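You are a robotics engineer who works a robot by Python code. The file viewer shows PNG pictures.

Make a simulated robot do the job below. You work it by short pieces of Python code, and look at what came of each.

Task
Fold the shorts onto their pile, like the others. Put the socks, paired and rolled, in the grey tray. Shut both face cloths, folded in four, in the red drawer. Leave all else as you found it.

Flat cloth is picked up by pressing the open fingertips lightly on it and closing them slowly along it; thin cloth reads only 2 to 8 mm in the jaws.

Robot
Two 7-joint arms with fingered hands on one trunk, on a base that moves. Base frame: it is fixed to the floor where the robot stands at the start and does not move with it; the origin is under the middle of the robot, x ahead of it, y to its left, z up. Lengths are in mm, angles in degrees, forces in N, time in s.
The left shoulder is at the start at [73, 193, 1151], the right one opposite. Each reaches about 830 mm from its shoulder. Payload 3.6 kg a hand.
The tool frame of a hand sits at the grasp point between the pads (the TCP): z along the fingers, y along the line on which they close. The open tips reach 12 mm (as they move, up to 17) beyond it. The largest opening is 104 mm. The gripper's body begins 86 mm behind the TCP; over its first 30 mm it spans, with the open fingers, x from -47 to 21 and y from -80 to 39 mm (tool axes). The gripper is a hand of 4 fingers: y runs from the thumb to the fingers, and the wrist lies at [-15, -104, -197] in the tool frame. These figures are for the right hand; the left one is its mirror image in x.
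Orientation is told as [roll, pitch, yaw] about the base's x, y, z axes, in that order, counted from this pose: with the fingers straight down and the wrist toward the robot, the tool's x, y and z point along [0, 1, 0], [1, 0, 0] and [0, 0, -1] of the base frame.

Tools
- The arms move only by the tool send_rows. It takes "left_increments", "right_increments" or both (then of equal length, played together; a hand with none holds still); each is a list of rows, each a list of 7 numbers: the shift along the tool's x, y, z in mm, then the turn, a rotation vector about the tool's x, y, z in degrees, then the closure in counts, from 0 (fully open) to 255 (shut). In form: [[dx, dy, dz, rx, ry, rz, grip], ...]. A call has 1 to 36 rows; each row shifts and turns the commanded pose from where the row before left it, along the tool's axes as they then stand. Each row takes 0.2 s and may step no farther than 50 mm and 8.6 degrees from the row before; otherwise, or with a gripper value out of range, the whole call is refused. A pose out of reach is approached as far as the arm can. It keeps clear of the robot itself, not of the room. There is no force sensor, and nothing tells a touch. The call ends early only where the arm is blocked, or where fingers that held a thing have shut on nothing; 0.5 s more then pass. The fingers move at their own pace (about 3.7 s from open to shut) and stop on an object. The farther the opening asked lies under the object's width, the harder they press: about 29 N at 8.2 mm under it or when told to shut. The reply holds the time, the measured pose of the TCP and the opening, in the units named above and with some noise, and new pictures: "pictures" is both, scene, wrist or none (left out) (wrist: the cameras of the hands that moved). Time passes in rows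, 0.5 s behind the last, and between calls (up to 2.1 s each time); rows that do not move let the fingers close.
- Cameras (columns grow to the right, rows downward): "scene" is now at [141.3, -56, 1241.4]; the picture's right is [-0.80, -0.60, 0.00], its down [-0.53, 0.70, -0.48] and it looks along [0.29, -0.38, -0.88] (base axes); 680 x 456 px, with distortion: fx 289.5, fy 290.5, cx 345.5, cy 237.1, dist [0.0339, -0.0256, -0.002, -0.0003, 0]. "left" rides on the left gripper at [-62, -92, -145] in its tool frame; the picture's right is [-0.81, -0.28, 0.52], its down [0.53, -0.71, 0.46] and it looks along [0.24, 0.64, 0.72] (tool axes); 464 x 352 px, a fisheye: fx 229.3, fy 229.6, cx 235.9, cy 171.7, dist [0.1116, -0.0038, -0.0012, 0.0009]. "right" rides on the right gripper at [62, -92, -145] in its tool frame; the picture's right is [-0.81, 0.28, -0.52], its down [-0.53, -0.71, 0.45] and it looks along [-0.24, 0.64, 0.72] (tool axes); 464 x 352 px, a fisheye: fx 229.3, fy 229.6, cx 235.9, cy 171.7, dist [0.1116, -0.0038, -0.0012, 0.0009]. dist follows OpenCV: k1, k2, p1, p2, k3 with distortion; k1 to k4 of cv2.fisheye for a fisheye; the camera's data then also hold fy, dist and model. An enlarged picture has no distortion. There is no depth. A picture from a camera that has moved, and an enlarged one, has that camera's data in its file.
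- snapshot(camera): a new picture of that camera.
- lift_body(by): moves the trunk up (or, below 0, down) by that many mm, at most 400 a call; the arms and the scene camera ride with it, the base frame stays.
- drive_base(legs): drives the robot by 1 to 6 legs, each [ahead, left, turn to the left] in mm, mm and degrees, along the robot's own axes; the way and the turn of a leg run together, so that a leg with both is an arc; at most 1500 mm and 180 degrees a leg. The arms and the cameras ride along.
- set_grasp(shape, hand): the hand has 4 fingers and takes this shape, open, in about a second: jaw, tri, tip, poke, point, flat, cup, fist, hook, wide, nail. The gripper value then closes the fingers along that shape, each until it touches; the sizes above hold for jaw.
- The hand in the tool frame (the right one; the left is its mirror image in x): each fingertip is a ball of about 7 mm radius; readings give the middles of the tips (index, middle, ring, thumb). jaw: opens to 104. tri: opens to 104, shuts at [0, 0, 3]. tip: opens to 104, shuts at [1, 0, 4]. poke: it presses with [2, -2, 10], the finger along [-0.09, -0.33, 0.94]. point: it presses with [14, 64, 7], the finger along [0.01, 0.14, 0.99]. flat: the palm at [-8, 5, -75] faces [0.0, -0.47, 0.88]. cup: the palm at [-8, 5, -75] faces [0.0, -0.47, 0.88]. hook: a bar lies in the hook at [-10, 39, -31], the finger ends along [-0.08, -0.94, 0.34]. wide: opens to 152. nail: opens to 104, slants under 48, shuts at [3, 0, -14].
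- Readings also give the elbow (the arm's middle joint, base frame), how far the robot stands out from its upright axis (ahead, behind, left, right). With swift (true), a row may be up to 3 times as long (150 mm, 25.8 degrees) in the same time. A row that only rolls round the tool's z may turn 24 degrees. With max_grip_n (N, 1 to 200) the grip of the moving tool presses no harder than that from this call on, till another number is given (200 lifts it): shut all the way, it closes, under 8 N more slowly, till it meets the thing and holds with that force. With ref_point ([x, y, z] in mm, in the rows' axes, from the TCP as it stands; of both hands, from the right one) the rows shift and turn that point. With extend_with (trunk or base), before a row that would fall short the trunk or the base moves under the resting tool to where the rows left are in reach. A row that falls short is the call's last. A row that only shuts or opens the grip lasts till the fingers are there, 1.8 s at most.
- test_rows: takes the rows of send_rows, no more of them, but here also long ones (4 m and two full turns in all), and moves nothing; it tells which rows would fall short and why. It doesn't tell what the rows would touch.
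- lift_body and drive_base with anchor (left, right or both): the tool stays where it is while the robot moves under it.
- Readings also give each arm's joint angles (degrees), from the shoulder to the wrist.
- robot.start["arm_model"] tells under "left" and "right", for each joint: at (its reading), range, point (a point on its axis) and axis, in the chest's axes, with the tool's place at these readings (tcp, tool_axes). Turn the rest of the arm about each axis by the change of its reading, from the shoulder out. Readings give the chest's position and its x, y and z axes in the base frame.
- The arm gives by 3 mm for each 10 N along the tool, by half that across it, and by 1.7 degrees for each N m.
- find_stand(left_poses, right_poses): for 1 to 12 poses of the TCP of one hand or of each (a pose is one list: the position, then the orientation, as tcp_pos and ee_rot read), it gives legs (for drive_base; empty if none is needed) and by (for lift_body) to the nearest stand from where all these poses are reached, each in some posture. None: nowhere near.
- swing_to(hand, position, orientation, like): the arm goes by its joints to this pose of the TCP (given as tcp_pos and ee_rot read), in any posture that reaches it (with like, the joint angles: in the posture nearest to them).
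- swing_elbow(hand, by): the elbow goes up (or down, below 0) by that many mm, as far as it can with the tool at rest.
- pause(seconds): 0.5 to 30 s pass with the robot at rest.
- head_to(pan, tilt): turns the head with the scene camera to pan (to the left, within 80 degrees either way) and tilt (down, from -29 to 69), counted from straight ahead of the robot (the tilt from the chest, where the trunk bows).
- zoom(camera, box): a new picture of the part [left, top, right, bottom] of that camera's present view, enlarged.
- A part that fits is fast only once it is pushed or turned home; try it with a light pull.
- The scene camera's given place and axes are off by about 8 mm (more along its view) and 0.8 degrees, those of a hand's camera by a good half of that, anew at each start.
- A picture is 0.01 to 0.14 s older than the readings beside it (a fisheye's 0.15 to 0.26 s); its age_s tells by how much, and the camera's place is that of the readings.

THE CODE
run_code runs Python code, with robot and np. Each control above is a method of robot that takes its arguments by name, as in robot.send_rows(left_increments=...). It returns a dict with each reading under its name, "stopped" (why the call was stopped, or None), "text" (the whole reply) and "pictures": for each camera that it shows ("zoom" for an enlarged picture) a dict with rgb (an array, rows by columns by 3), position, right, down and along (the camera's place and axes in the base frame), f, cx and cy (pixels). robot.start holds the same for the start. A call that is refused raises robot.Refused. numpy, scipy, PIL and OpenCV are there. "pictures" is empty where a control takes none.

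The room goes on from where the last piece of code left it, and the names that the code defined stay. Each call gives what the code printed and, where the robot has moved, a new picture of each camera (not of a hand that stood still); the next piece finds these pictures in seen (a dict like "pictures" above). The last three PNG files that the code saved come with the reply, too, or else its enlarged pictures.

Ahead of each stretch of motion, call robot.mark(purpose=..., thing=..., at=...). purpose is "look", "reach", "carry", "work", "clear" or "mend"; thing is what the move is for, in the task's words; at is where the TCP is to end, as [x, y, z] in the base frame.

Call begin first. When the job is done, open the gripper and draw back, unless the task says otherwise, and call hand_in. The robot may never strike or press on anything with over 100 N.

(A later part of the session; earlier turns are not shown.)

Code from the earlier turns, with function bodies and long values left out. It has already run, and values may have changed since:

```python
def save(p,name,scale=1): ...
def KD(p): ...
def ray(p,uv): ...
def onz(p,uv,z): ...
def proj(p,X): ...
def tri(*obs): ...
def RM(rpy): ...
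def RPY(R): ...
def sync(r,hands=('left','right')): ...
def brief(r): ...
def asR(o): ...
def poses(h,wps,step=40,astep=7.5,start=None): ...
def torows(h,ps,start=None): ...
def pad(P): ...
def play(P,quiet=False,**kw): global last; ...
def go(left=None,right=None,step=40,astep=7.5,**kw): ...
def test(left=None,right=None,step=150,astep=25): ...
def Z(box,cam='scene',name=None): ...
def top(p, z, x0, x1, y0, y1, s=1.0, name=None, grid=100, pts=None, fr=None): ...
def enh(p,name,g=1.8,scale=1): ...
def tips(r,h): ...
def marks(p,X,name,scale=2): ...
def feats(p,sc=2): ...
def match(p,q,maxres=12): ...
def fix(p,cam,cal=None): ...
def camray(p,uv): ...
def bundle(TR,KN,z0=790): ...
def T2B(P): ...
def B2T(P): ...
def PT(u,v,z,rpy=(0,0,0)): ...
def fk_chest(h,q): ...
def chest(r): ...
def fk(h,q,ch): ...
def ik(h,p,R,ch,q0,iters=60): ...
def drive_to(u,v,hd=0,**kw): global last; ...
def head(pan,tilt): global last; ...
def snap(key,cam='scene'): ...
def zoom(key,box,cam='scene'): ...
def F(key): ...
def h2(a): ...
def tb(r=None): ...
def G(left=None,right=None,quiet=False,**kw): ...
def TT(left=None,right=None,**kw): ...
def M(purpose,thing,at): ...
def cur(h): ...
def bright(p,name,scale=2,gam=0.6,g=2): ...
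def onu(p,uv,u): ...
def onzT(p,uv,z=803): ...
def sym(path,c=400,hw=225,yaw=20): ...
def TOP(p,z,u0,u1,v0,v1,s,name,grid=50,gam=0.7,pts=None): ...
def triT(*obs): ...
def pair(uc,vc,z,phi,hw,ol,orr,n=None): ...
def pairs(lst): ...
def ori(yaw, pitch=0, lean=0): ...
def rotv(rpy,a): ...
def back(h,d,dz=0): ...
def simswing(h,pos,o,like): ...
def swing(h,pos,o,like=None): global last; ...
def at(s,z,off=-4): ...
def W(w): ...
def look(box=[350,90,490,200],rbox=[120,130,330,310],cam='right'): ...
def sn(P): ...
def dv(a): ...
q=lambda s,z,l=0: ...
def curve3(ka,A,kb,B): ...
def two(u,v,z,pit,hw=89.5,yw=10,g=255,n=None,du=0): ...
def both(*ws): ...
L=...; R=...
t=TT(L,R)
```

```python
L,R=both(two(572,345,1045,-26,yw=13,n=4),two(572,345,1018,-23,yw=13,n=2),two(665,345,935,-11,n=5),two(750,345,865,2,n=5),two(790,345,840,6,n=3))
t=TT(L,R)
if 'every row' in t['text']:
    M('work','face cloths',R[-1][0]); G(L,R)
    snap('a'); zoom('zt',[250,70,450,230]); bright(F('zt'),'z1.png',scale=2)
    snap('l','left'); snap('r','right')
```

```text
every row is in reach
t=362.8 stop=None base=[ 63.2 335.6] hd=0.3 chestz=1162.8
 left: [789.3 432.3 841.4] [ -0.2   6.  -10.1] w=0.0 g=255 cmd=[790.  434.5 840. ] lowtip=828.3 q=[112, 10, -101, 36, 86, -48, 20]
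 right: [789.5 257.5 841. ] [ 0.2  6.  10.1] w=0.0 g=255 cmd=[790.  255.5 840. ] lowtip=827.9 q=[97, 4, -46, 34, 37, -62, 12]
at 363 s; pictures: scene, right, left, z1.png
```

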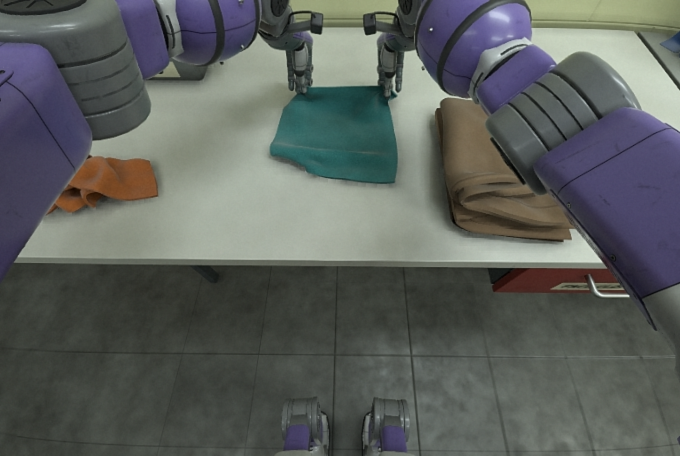

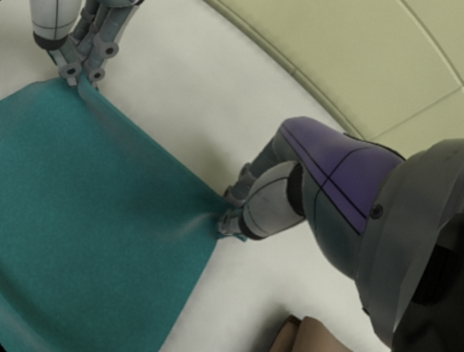

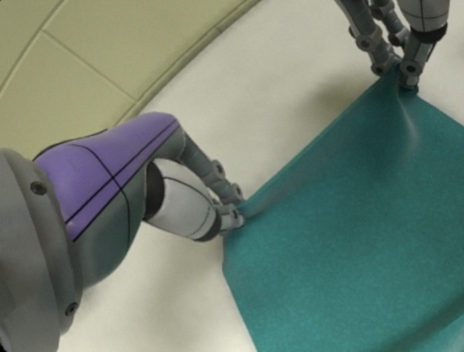

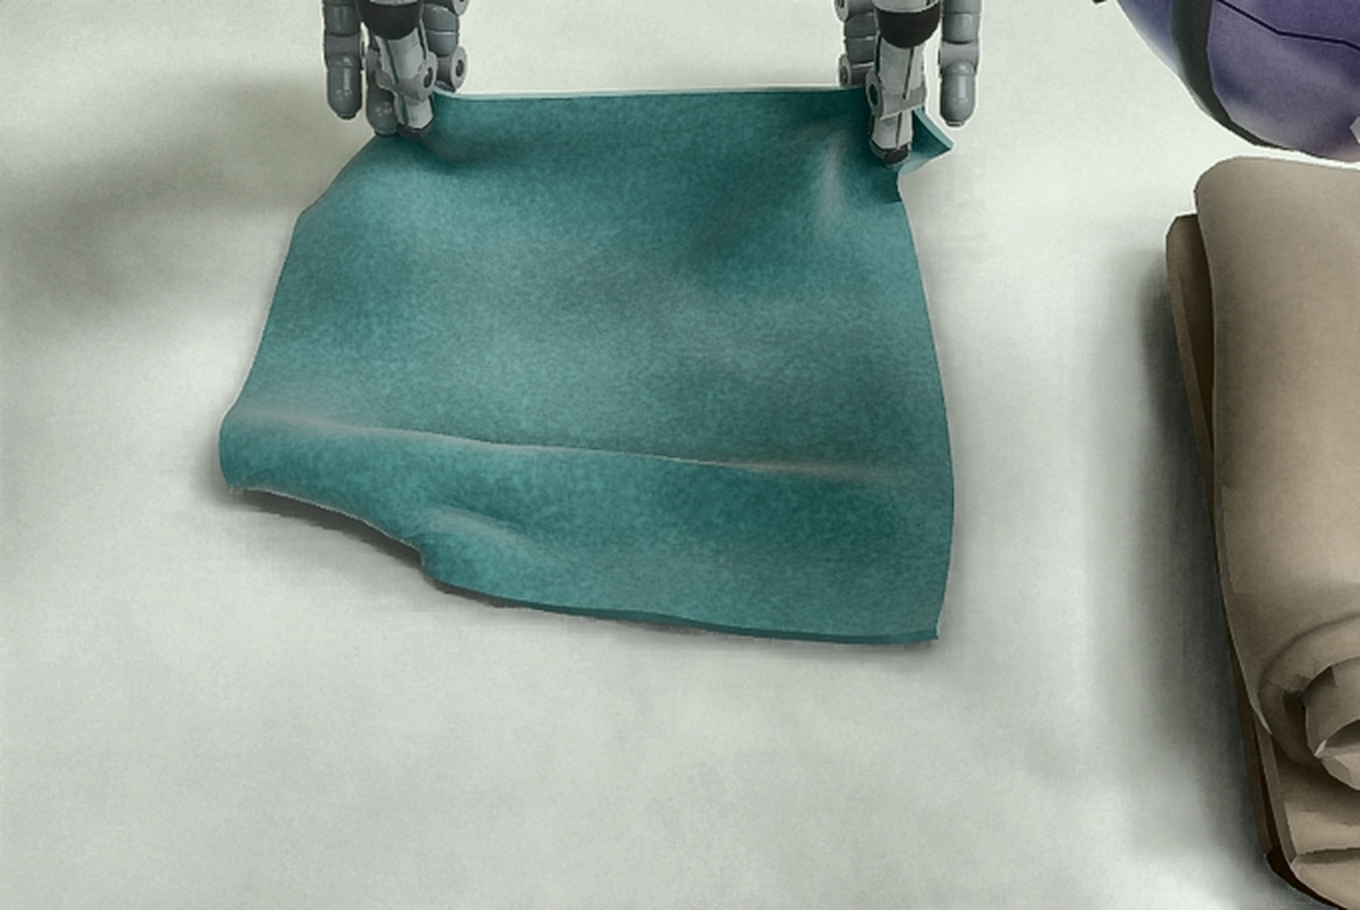

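```python
for ue,pe,yw in [(490,-10,14),(505,-10,14),(520,-10,14)]:
    L,R=both(two(795,345,940,-5,hw=88.5,n=3),two(812,345,1050,-15,hw=88.5,n=4),two(812,345,1050,-15,hw=88.5,n=3),two(780,345,1020,-16,hw=88.5,n=2),two(700,345,980,-18,hw=88.5,n=4),two(580,345,895,-15,hw=88.5,yw=12,n=6),two(ue,345,838,pe,hw=88.5,yw=yw,n=5))
    t=TT(L,R)
    if 'every row' in t['text']: break
else: raise SystemExit
M('mend','face cloths',R[-1][0]); G(L,R)
snap('a'); zoom('zt',[250,100,450,260]); bright(F('zt'),'z1.png',scale=2)
snap('l','left'); snap('r','right')
```

```text
every row is in reach
t=368.7 stop=None base=[ 63.3 335.6] hd=0.3 chestz=1162.9
 left: [489.3 432.7 838.5] [ -0.2 -10.2 -13.9] w=0.0 g=255 cmd=[490.  433.5 838. ] lowtip=827.2 q=[111, 51, -116, 138, 12, -71, 95]
 right: [489.6 257.1 838.9] [ -0.1 -10.3  14.2] w=0.0 g=255 cmd=[490.  256.5 838. ] lowtip=826.3 q=[52, 42, -52, 138, 9, -82, 52]
at 369 s; pictures: scene, right, left, z1.png
```

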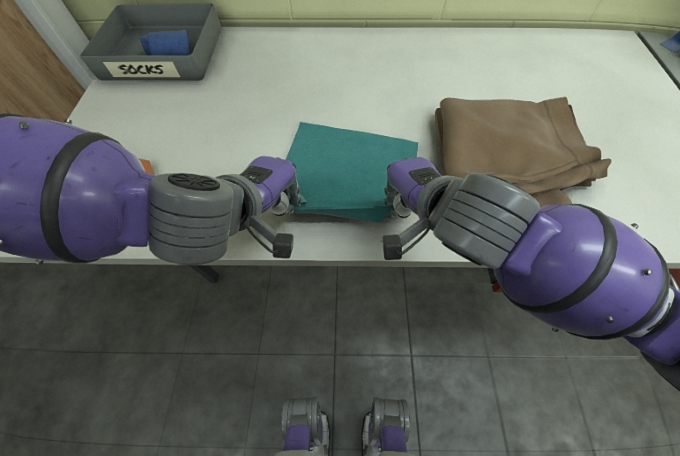

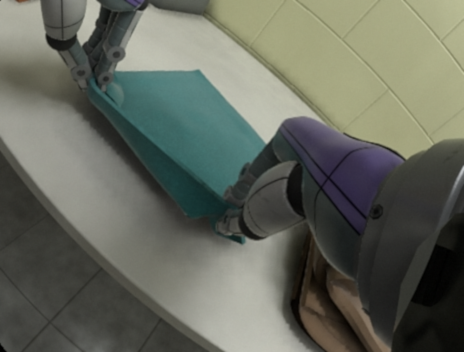

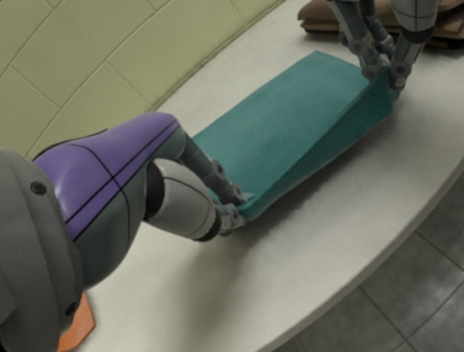

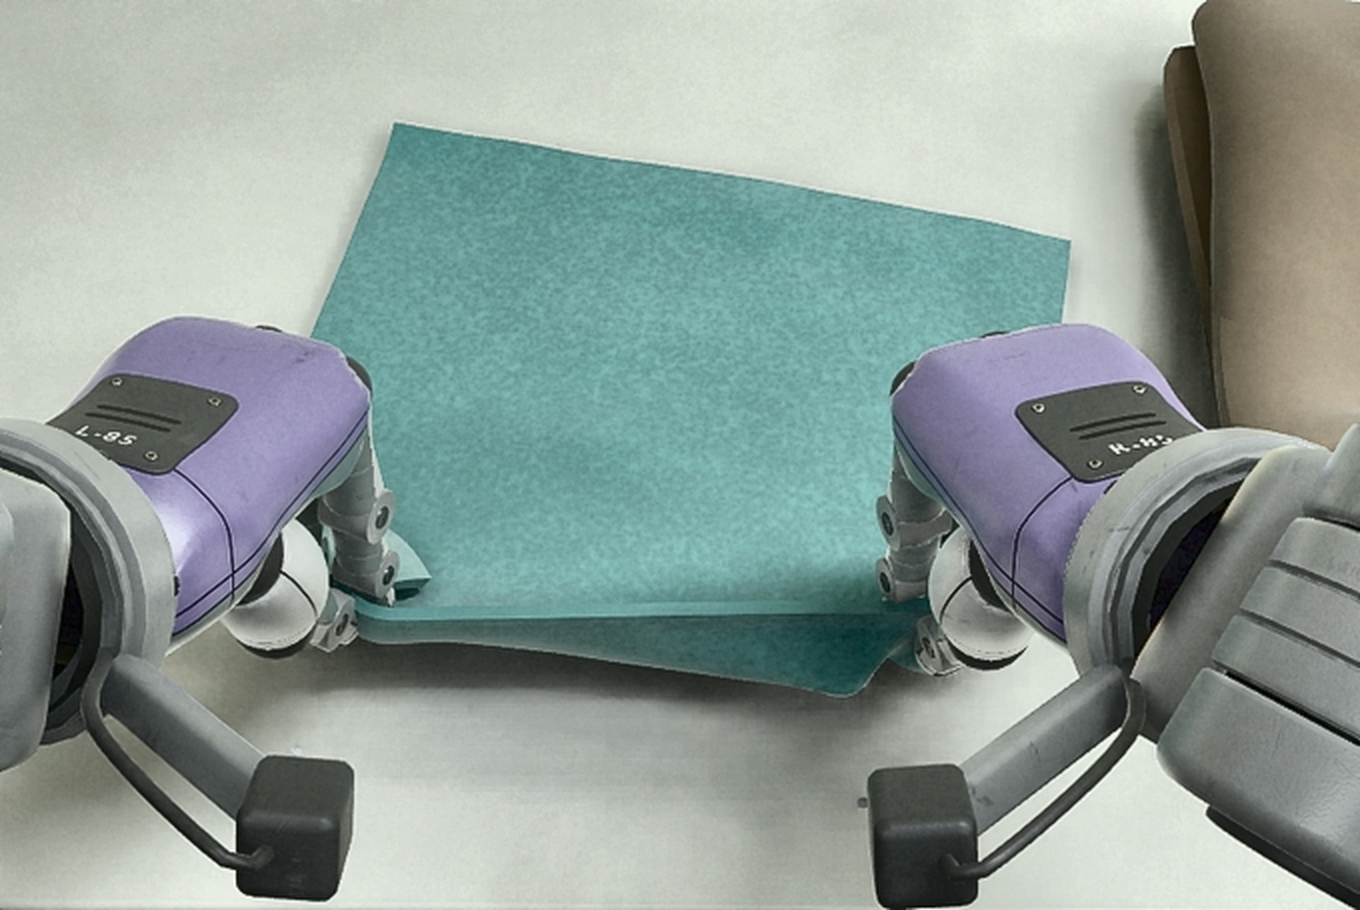

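```python
p=F('zt')
for n,uv in dict(FL=(395,124),FR=(1070,241),Ledge=(313,333),Redge=(1061,320)).items(): print(n,onzT(p,h2(uv),804.5).round(1))
zoom('zr',[60,40,280,260],'right'); bright(F('zr'),'z1.png',scale=2)
zoom('zl',[190,30,410,250],'left'); bright(F('zl'),'z2.png',scale=2)
```

```text
FL [732.6 440.5 804.5]
FR [674.5 189.9 804.5]
Ledge [627.8 460.4 804.5]
Redge [636.6 197.  804.5]
at 369 s; pictures: z1.png, z2.png
```

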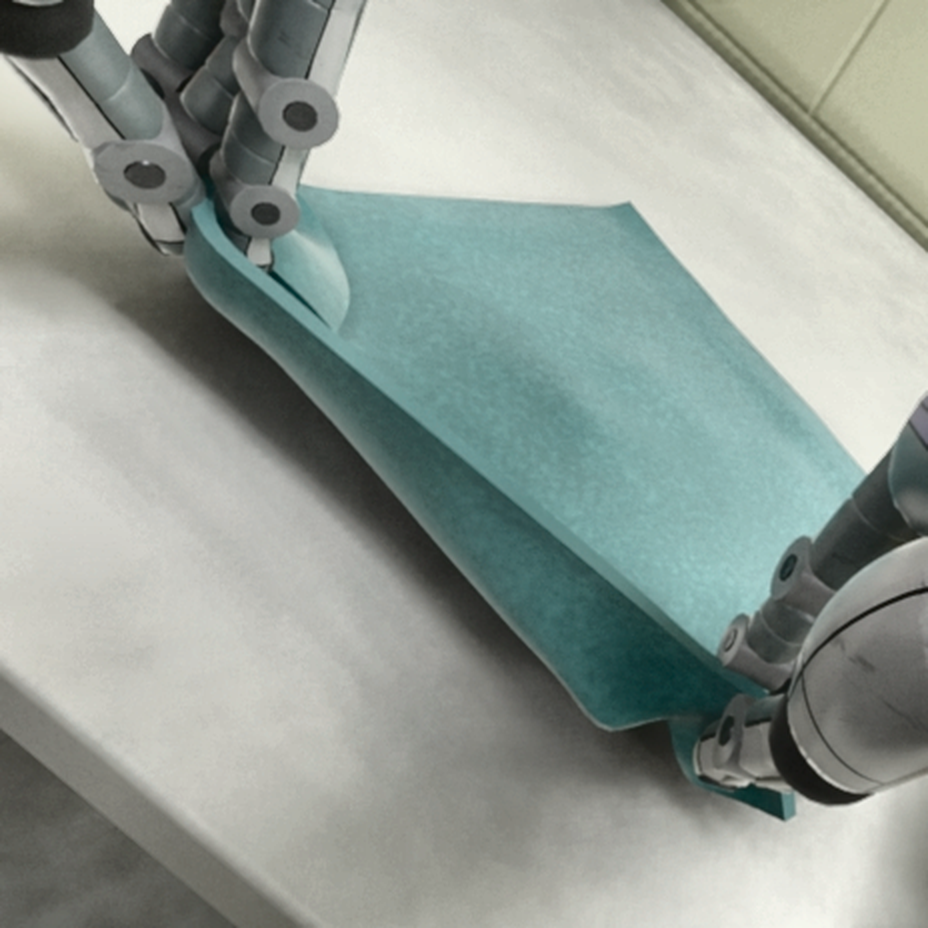

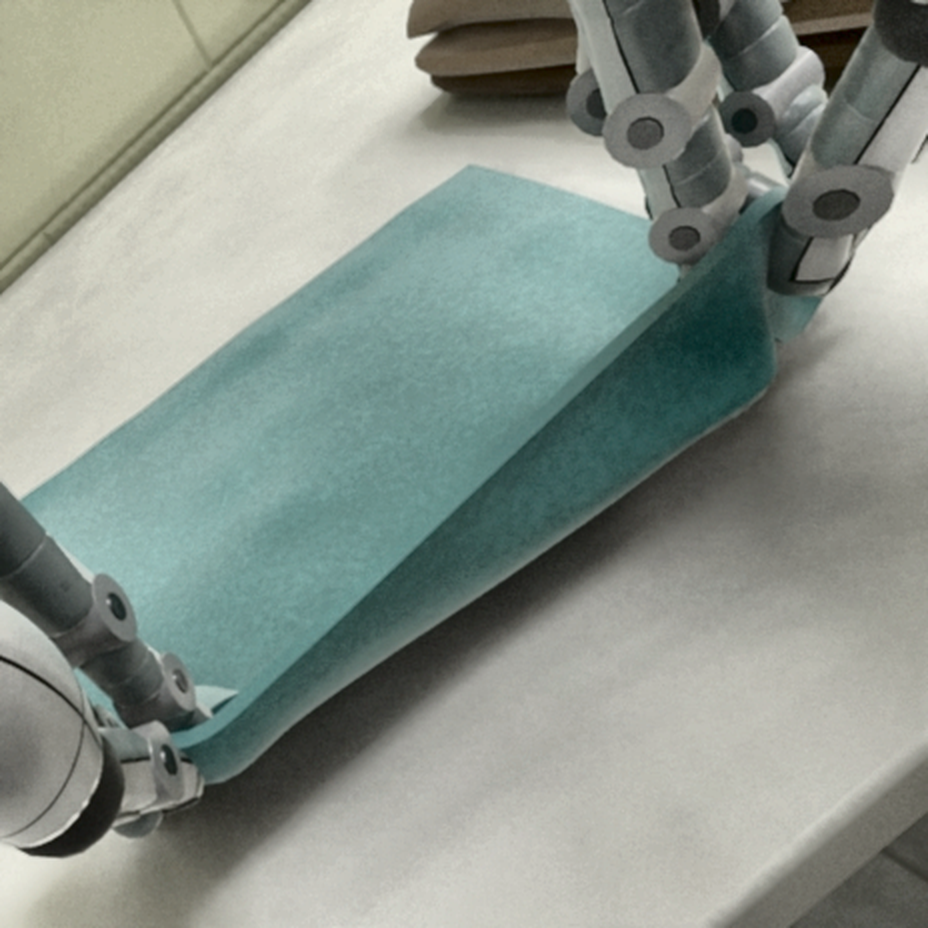

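```python
L=[((487,434,830),ori(-14,-10),200,3),((483,470,824),ori(-14,-10),190,4),((484,512,822),ori(-14,-10),180,4),((500,535,875),ori(-14,-10),150,3)]
t=TT(L)
if 'every row' in t['text']:
    M('mend','face cloths',L[-1][0]); G(L)
    snap('a'); zoom('zt',[230,100,430,260]); bright(F('zt'),'z1.png',scale=2)
    zoom('zl',[190,90,410,310],'left'); bright(F('zl'),'z2.png',scale=2)
    zoom('zr',[40,30,260,250],'right'); bright(F('zr'),'z3.png',scale=2)
```

```text
every row is in reach
t=371.9 stop=None base=[ 63.2 335.6] hd=0.3 chestz=1161.9
 left: [499.  535.  874.8] [ -0.2 -10.  -14. ] w=40.0 g=150 cmd=[500. 535. 875.] lowtip=859.5 q=[124, 75, -120, 140, 22, -52, 77]
 right: [489.6 255.9 838.2] [ -0.1 -10.2  14.1] w=0.0 g=255 cmd=[490.  256.5 838. ] lowtip=825.3 q=[53, 42, -52, 138, 9, -82, 53]
at 372 s; pictures: scene, left, z1.png, z2.png, z3.png
```

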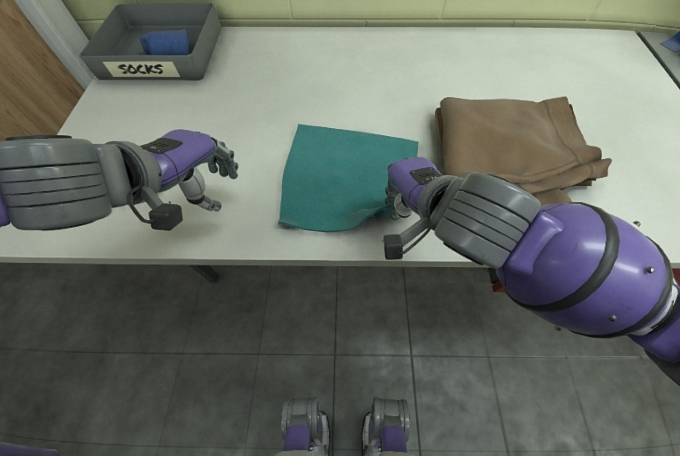

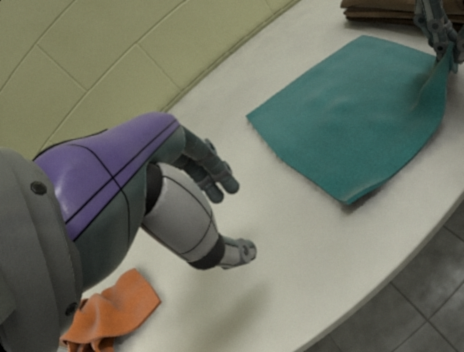

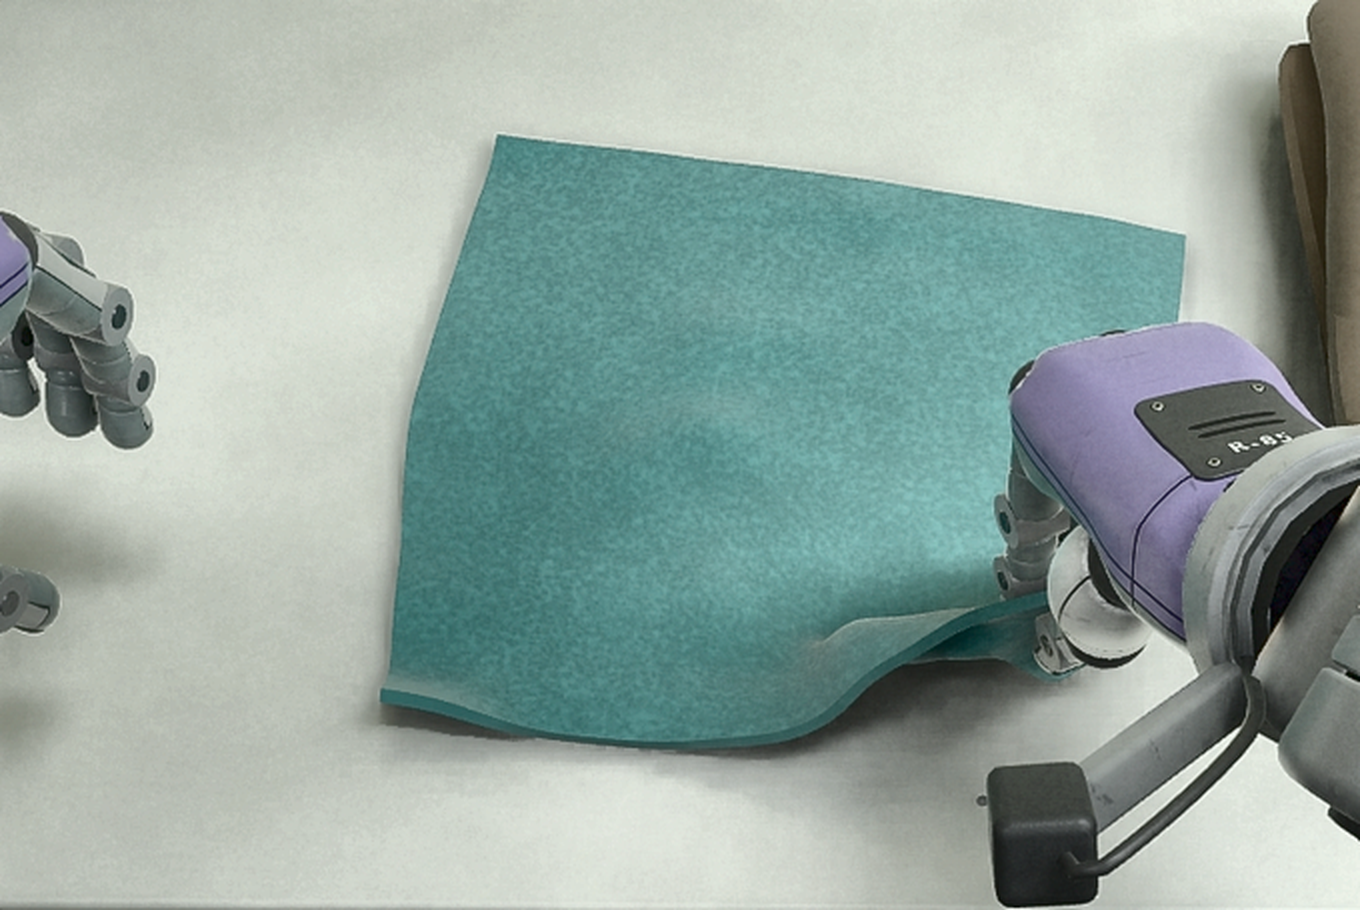

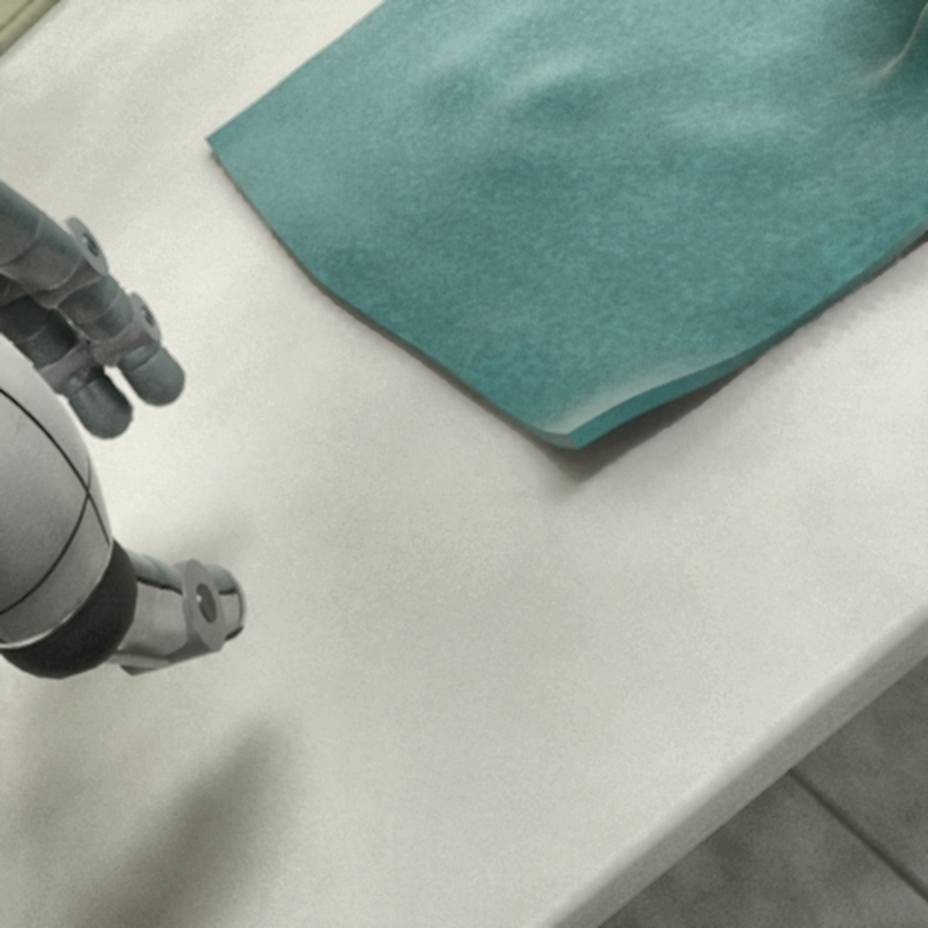

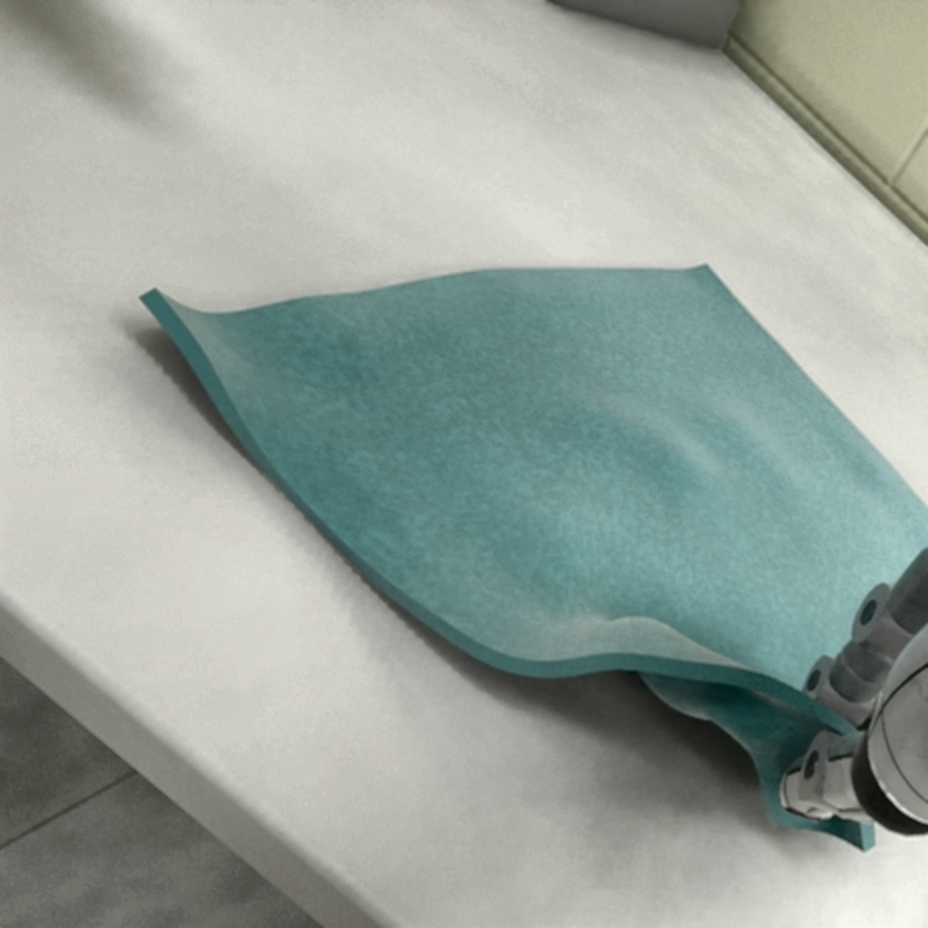

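```python
NL=triT(('zt',h2((381,695))),('zl',h2((574,441))),('zr',h2((149,294))))
FLc=triT(('zt',h2((498,135))),('zl',h2((207,138))),('zr',h2((706,264))))
p=F('zt'); FRc=onzT(p,h2((1186,236)),805); print(FRc, np.linalg.norm(FLc-FRc))
for uv in [(410,430),(550,738),(780,742),(1178,318)]: print(onzT(p,h2(uv),805).round())
# right corner relative to the right TCP
o,d=ray(F('zr'),h2((868,845))); 
for z in (825,835,845): print(onzT(F('zr'),h2((868,845)),z).round())
zoom('zl2',[380,0,464,110],'left'); bright(F('zl2'),'z1.png',scale=2)
```

```text
[475.  456.4 813.7] [0.8, 0.4, 0.5]
[720.7 443.8 809.1] [1.0, 1.6, 1.4]
[675.5 189.6 805. ] 258.1706246182873
[583. 461. 805.]
[465. 405. 805.]
[464. 335. 805.]
[636. 196. 805.]
[486. 235. 825.]
[477. 239. 835.]
[469. 242. 845.]
at 372 s; pictures: z1.png
```

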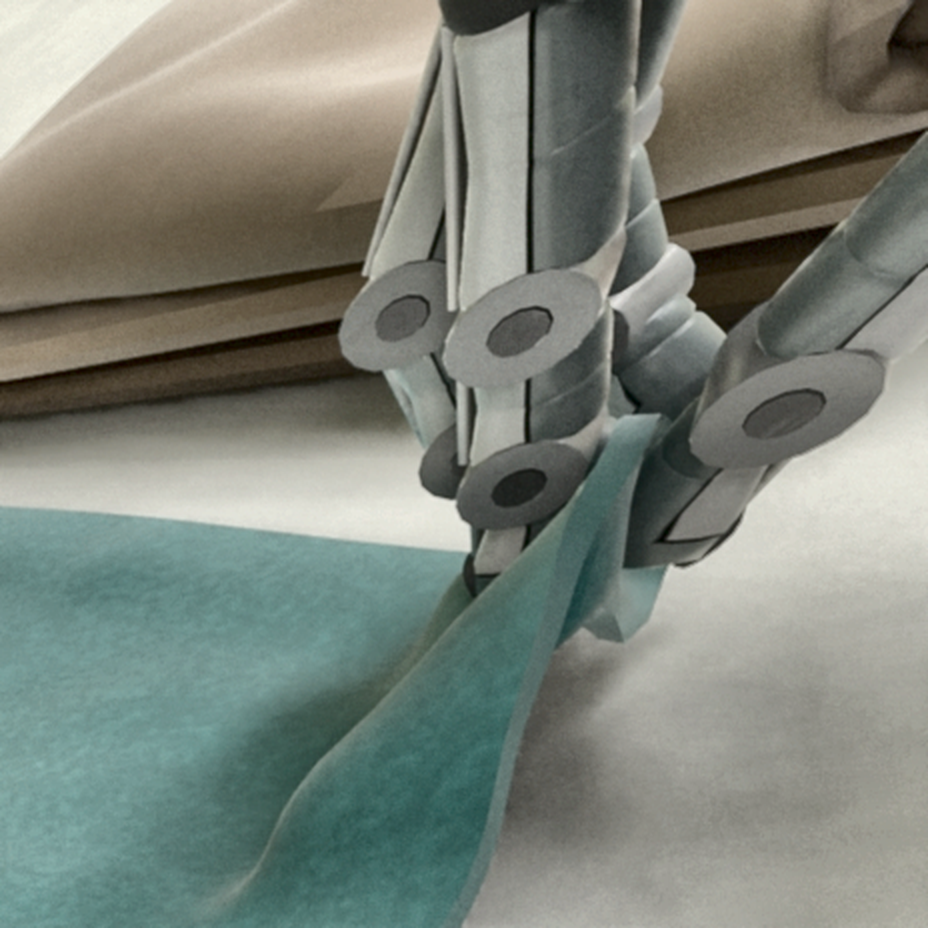

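```python
L1=[((480,445,845),ori(-12,-5),185,4),((479,440,814.5),ori(-12,-5),185,2)]
L2=[((486,439,814.5),ori(-12,-5),255,4),(None,None,255,1),((494,441,850),ori(-12,-5),255,2)]
t=TT(L1+L2)
if 'every row' in t['text']:
    M('reach','face cloths',L1[-1][0]); G(L1,quiet=True); tb()
    M('work','face cloths',(700,428,830)); G(L2)
    snap('a'); zoom('zt',[230,100,430,260]); bright(F('zt'),'z1.png',scale=2)
    zoom('zr',[40,30,260,250],'right'); bright(F('zr'),'z3.png',scale=2)
```

```text
every row is in reach
t=373.4 stop=None base=[ 63.3 335.6] hd=0.3 chestz=1162.0
 left: [478.  440.1 814.3] [  0.1  -5.  -12. ] w=29.0 g=185 cmd=[479.  440.  814.5] lowtip=803.2 q=[111, 49, -118, 136, 16, -70, 96]
 right: [489.9 256.2 837.8] [ -0.1 -10.2  14.1] w=0.0 g=255 cmd=[490.  256.5 838. ] lowtip=824.9 q=[53, 42, -52, 138, 9, -82, 53]
t=375.2 stop=None base=[ 63.2 335.6] hd=0.3 chestz=1163.5
 left: [494.  441.3 849.6] [ -0.  -5. -12.] w=0.0 g=255 cmd=[494. 441. 850.] lowtip=837.7 q=[117, 50, -116, 137, 24, -69, 93]
 right: [489.8 256.2 837.6] [ -0.1 -10.2  14.1] w=0.0 g=255 cmd=[490.  256.5 838. ] lowtip=824.7 q=[53, 42, -52, 138, 9, -82, 53]
at 375 s; pictures: scene, left, z1.png, z3.png
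```

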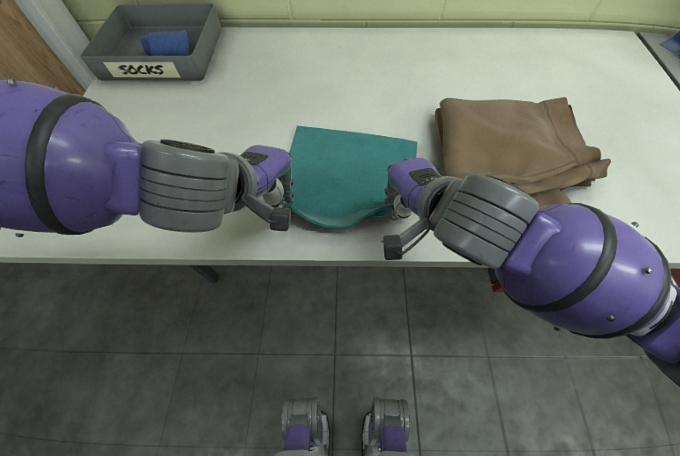

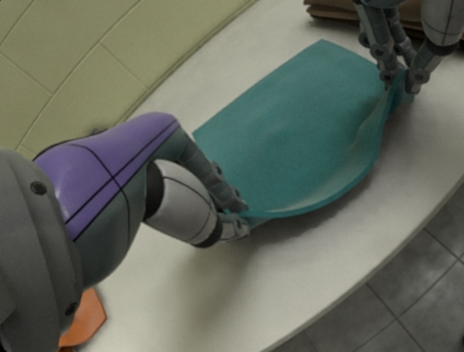

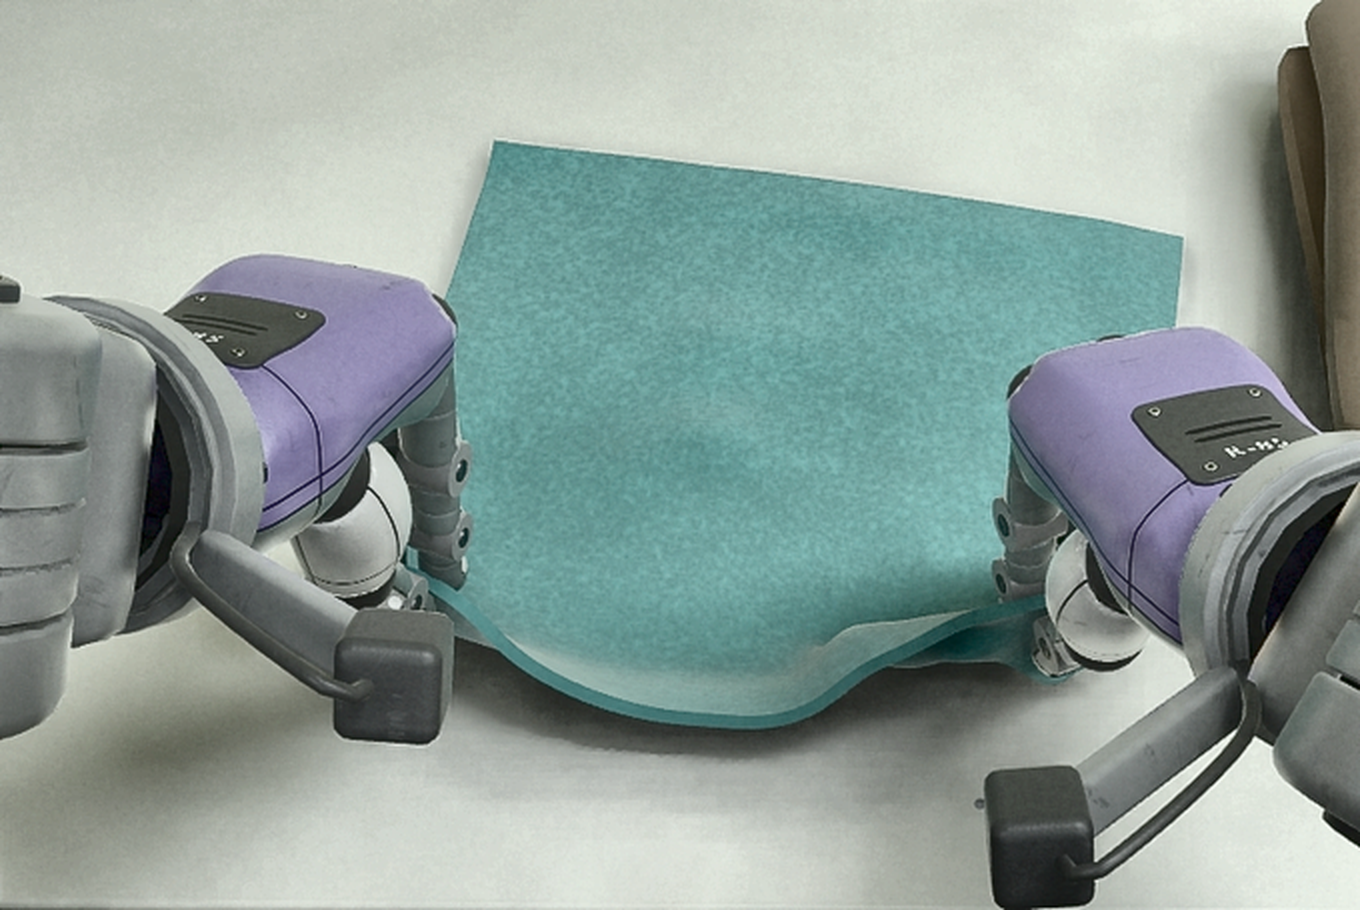

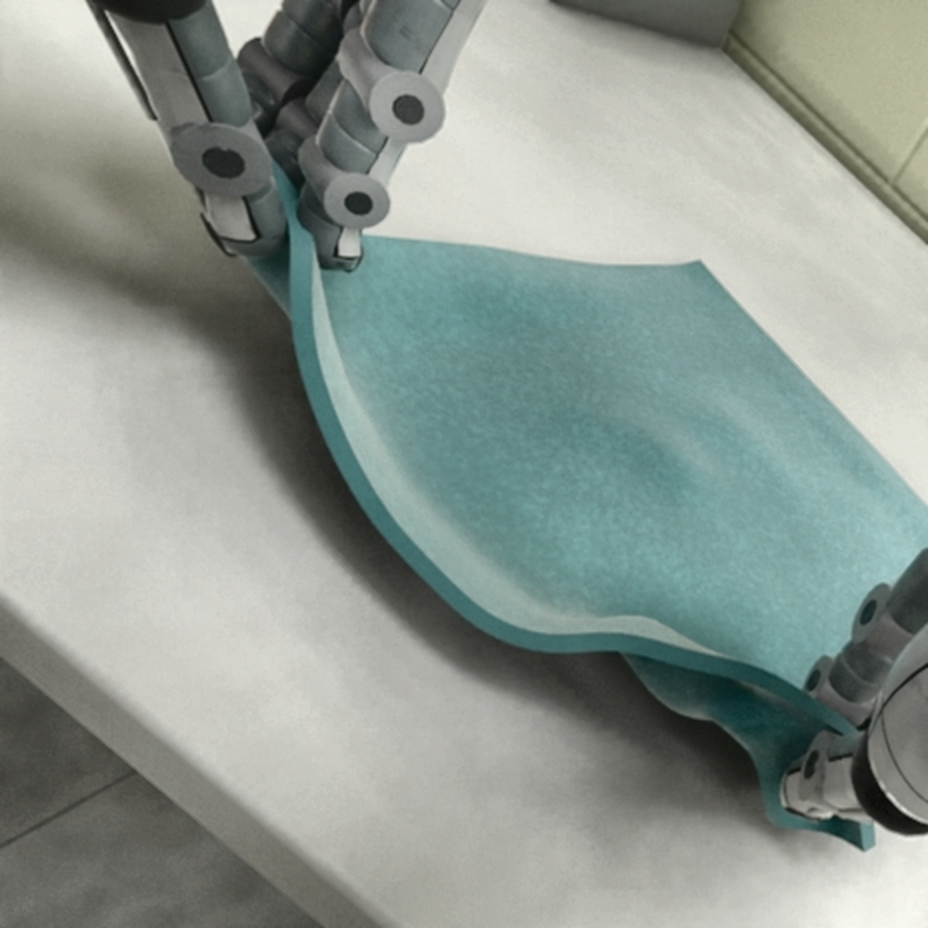

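```python
L=[((530,452,900),ori(-12,-2),255,3),((590,448,915),ori(-12,10),255,3),((655,437,885),ori(-12,23),255,3),((694,431,842),ori(-12,33),255,3)]
R=[((505,242,895),ori(12,-4),255,3),((550,236,912),ori(10,6),255,3),((612,224,885),ori(8,20),255,3),((650,218,842),ori(6,30),255,3)]
t=TT(L,R)
if 'every row' in t['text']:
    G(L,R)
    snap('a'); zoom('zt',[250,80,450,220]); bright(F('zt'),'z1.png',scale=2)
    zoom('zl',[170,130,370,330],'left'); bright(F('zl'),'z2.png',scale=2)
    zoom('zr',[100,130,300,330],'right'); bright(F('zr'),'z3.png',scale=2)
```

```text
every row is in reach
t=378.4 stop=None base=[ 63.2 335.6] hd=0.3 chestz=1162.8
 left: [692.7 429.1 841.6] [ -0.2  32.9 -12.3] w=0.0 g=255 cmd=[694. 431. 842.] lowtip=828.5 q=[114, 5, -104, 30, 99, -74, 12]
 right: [649.9 219.3 843.6] [ 0.1 30.2  6.3] w=0.0 g=255 cmd=[650. 218. 842.] lowtip=829.9 q=[88, 17, -46, 66, 45, -98, 25]
at 378 s; pictures: scene, right, left, z1.png, z2.png, z3.png
```

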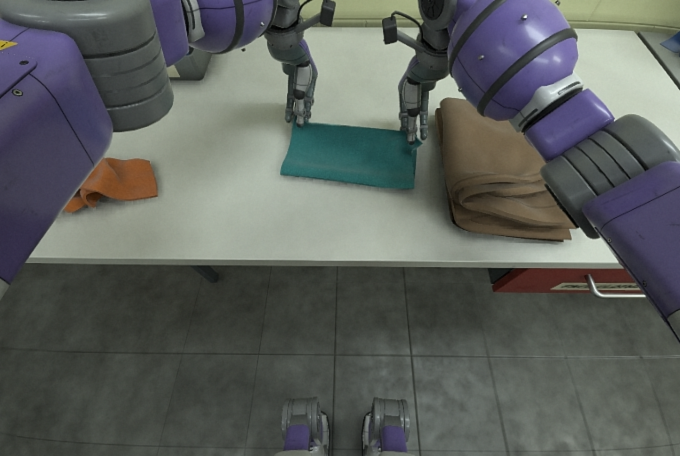

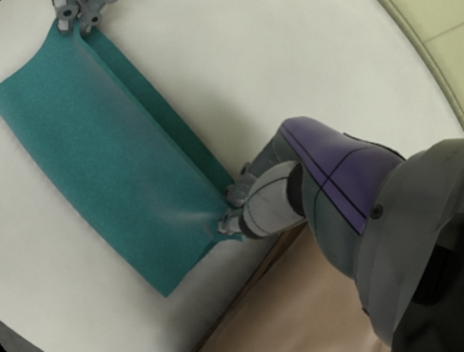

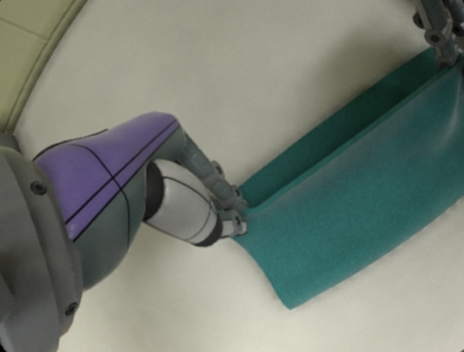

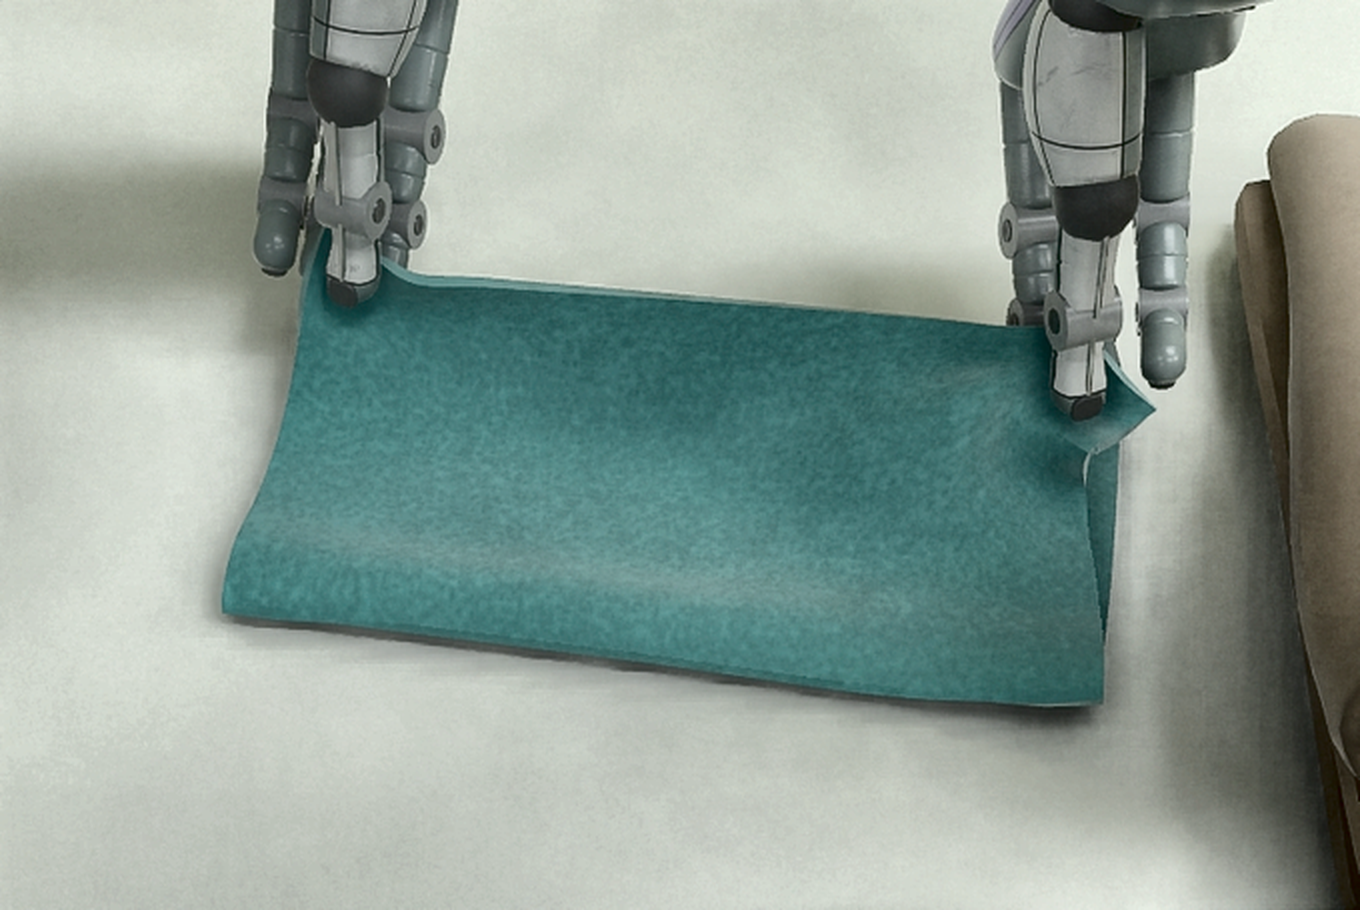

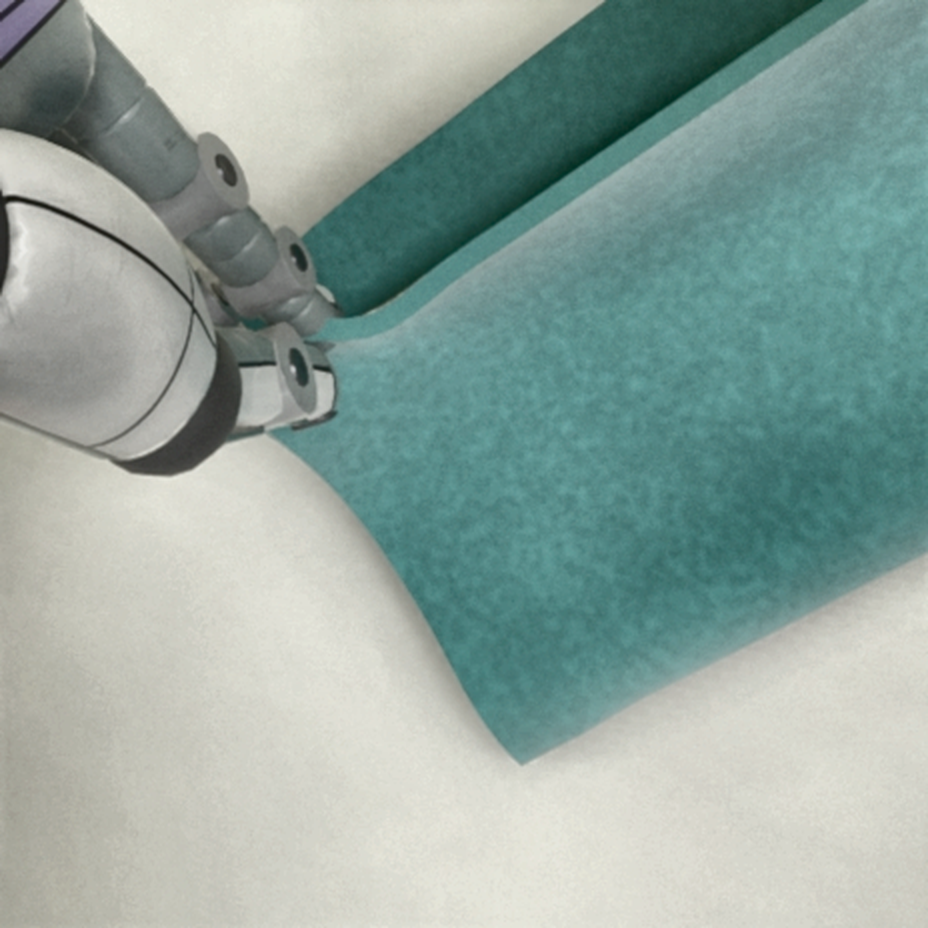

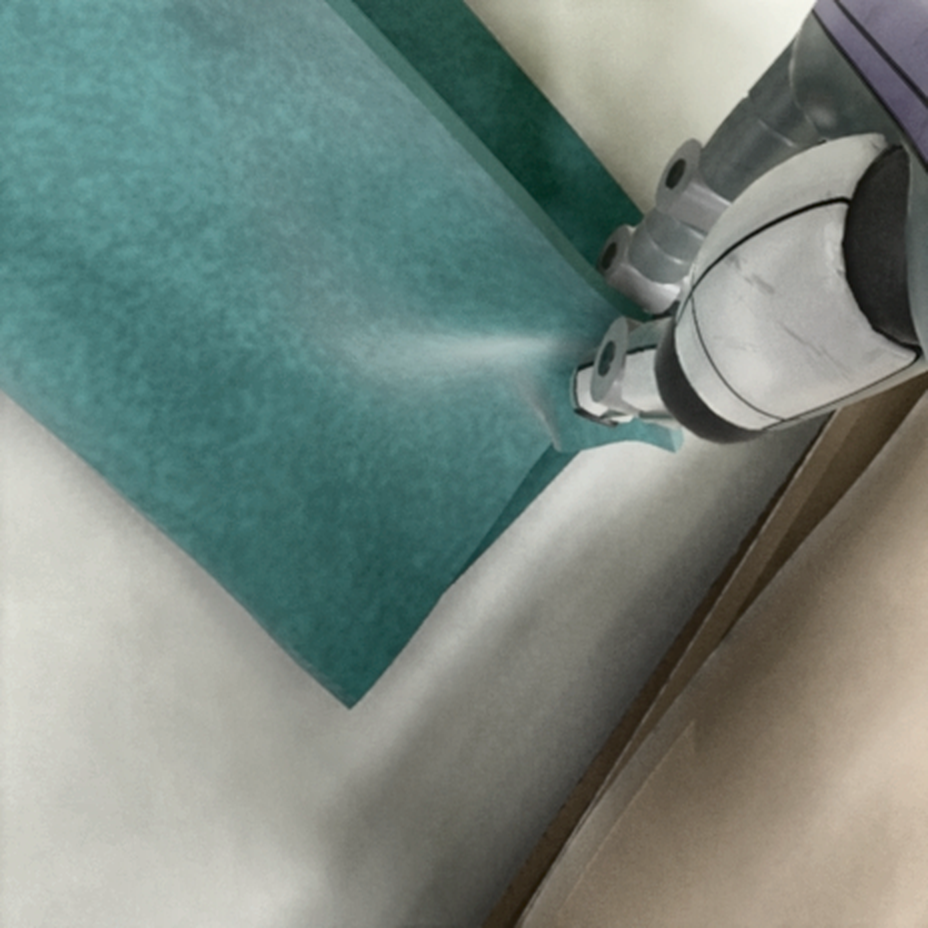

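```python
for uv in [(305,235),(450,115),(600,2)]: print('low',onzT(F('zl'),h2(uv),805).round())
for uv in [(465,2),(640,210)]: print('low',onzT(F('zr'),h2(uv),805).round())
curve3('zl',[(400,312),(550,205),(700,100),(840,10)],'zt',[(385,262),(420,283),(700,300),(1040,328)])
print(onzT(F('zt'),h2((223,608)),810).round(),onzT(F('zt'),h2((1102,700)),810).round())
```

```text
low [711. 419. 805.]
low [707. 374. 805.]
low [701. 334. 805.]
low [693. 294. 805.]
low [680. 228. 805.]
(400, 312) [682.1 406.7 843.2] 0.6
(550, 205) [677.6 372.2 845.1] 1.0
(700, 100) [673.3 341.7 847.2] 1.3
(840, 10) [668.8 317.2 849.5] 1.2
[585. 466. 810.] [554. 211. 810.]
at 378 s; pictures: none, as the robot has not moved
```

```python
L=[((713,427,828),ori(-12,28),255,2),((728,424,819),ori(-12,10),178,6),((730,424,865),ori(-12,5),150,2),((690,520,930),ori(-25,0),150,4)]
R=[((671,214,828),ori(6,28),255,2),((687,211,819),ori(6,10),178,6),((688,214,880),ori(10,5),150,2),((610,170,960),ori(40,0),150,4)]
t=TT(L,R)
if 'every row' in t['text']:
    G(L[:2],R[:2],quiet=True); tb(); M('clear','face cloths',R[-1][0]); G(L[2:],R[2:])
    snap('a'); zoom('zt',[250,80,450,220]); bright(F('zt'),'z1.png',scale=2)
    snap('l','left'); bright(F('l'),'z2.png',scale=2); snap('r','right'); bright(F('r'),'z3.png',scale=2)
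```

```text
every row is in reach
t=380.4 stop=None base=[ 63.2 335.6] hd=0.3 chestz=1162.8
 left: [727.7 424.  818.6] [  0.1  10.3 -11.7] w=30.4 g=178 cmd=[728. 424. 819.] lowtip=803.5 q=[117, 18, -113, 60, 83, -46, 37]
 right: [687.  210.9 818.4] [0.1 9.8 6.1] w=32.5 g=178 cmd=[687. 211. 819.] lowtip=803.4 q=[80, 24, -47, 79, 36, -80, 30]
t=382.1 stop=None base=[ 63.2 335.6] hd=0.3 chestz=1162.4
 left: [689.  520.5 930. ] [  0.1  -0.1 -25.1] w=41.2 g=150 cmd=[690. 520. 930.] lowtip=918.6 q=[130, 46, -111, 89, 85, -42, 22]
 right: [608.6 170.1 960.3] [-0.2 -0.1 39.9] w=42.3 g=150 cmd=[610. 170. 960.] lowtip=949.3 q=[80, 44, -34, 107, 66, -84, 2]
at 382 s; pictures: scene, right, left, z1.png, z2.png, z3.png
```

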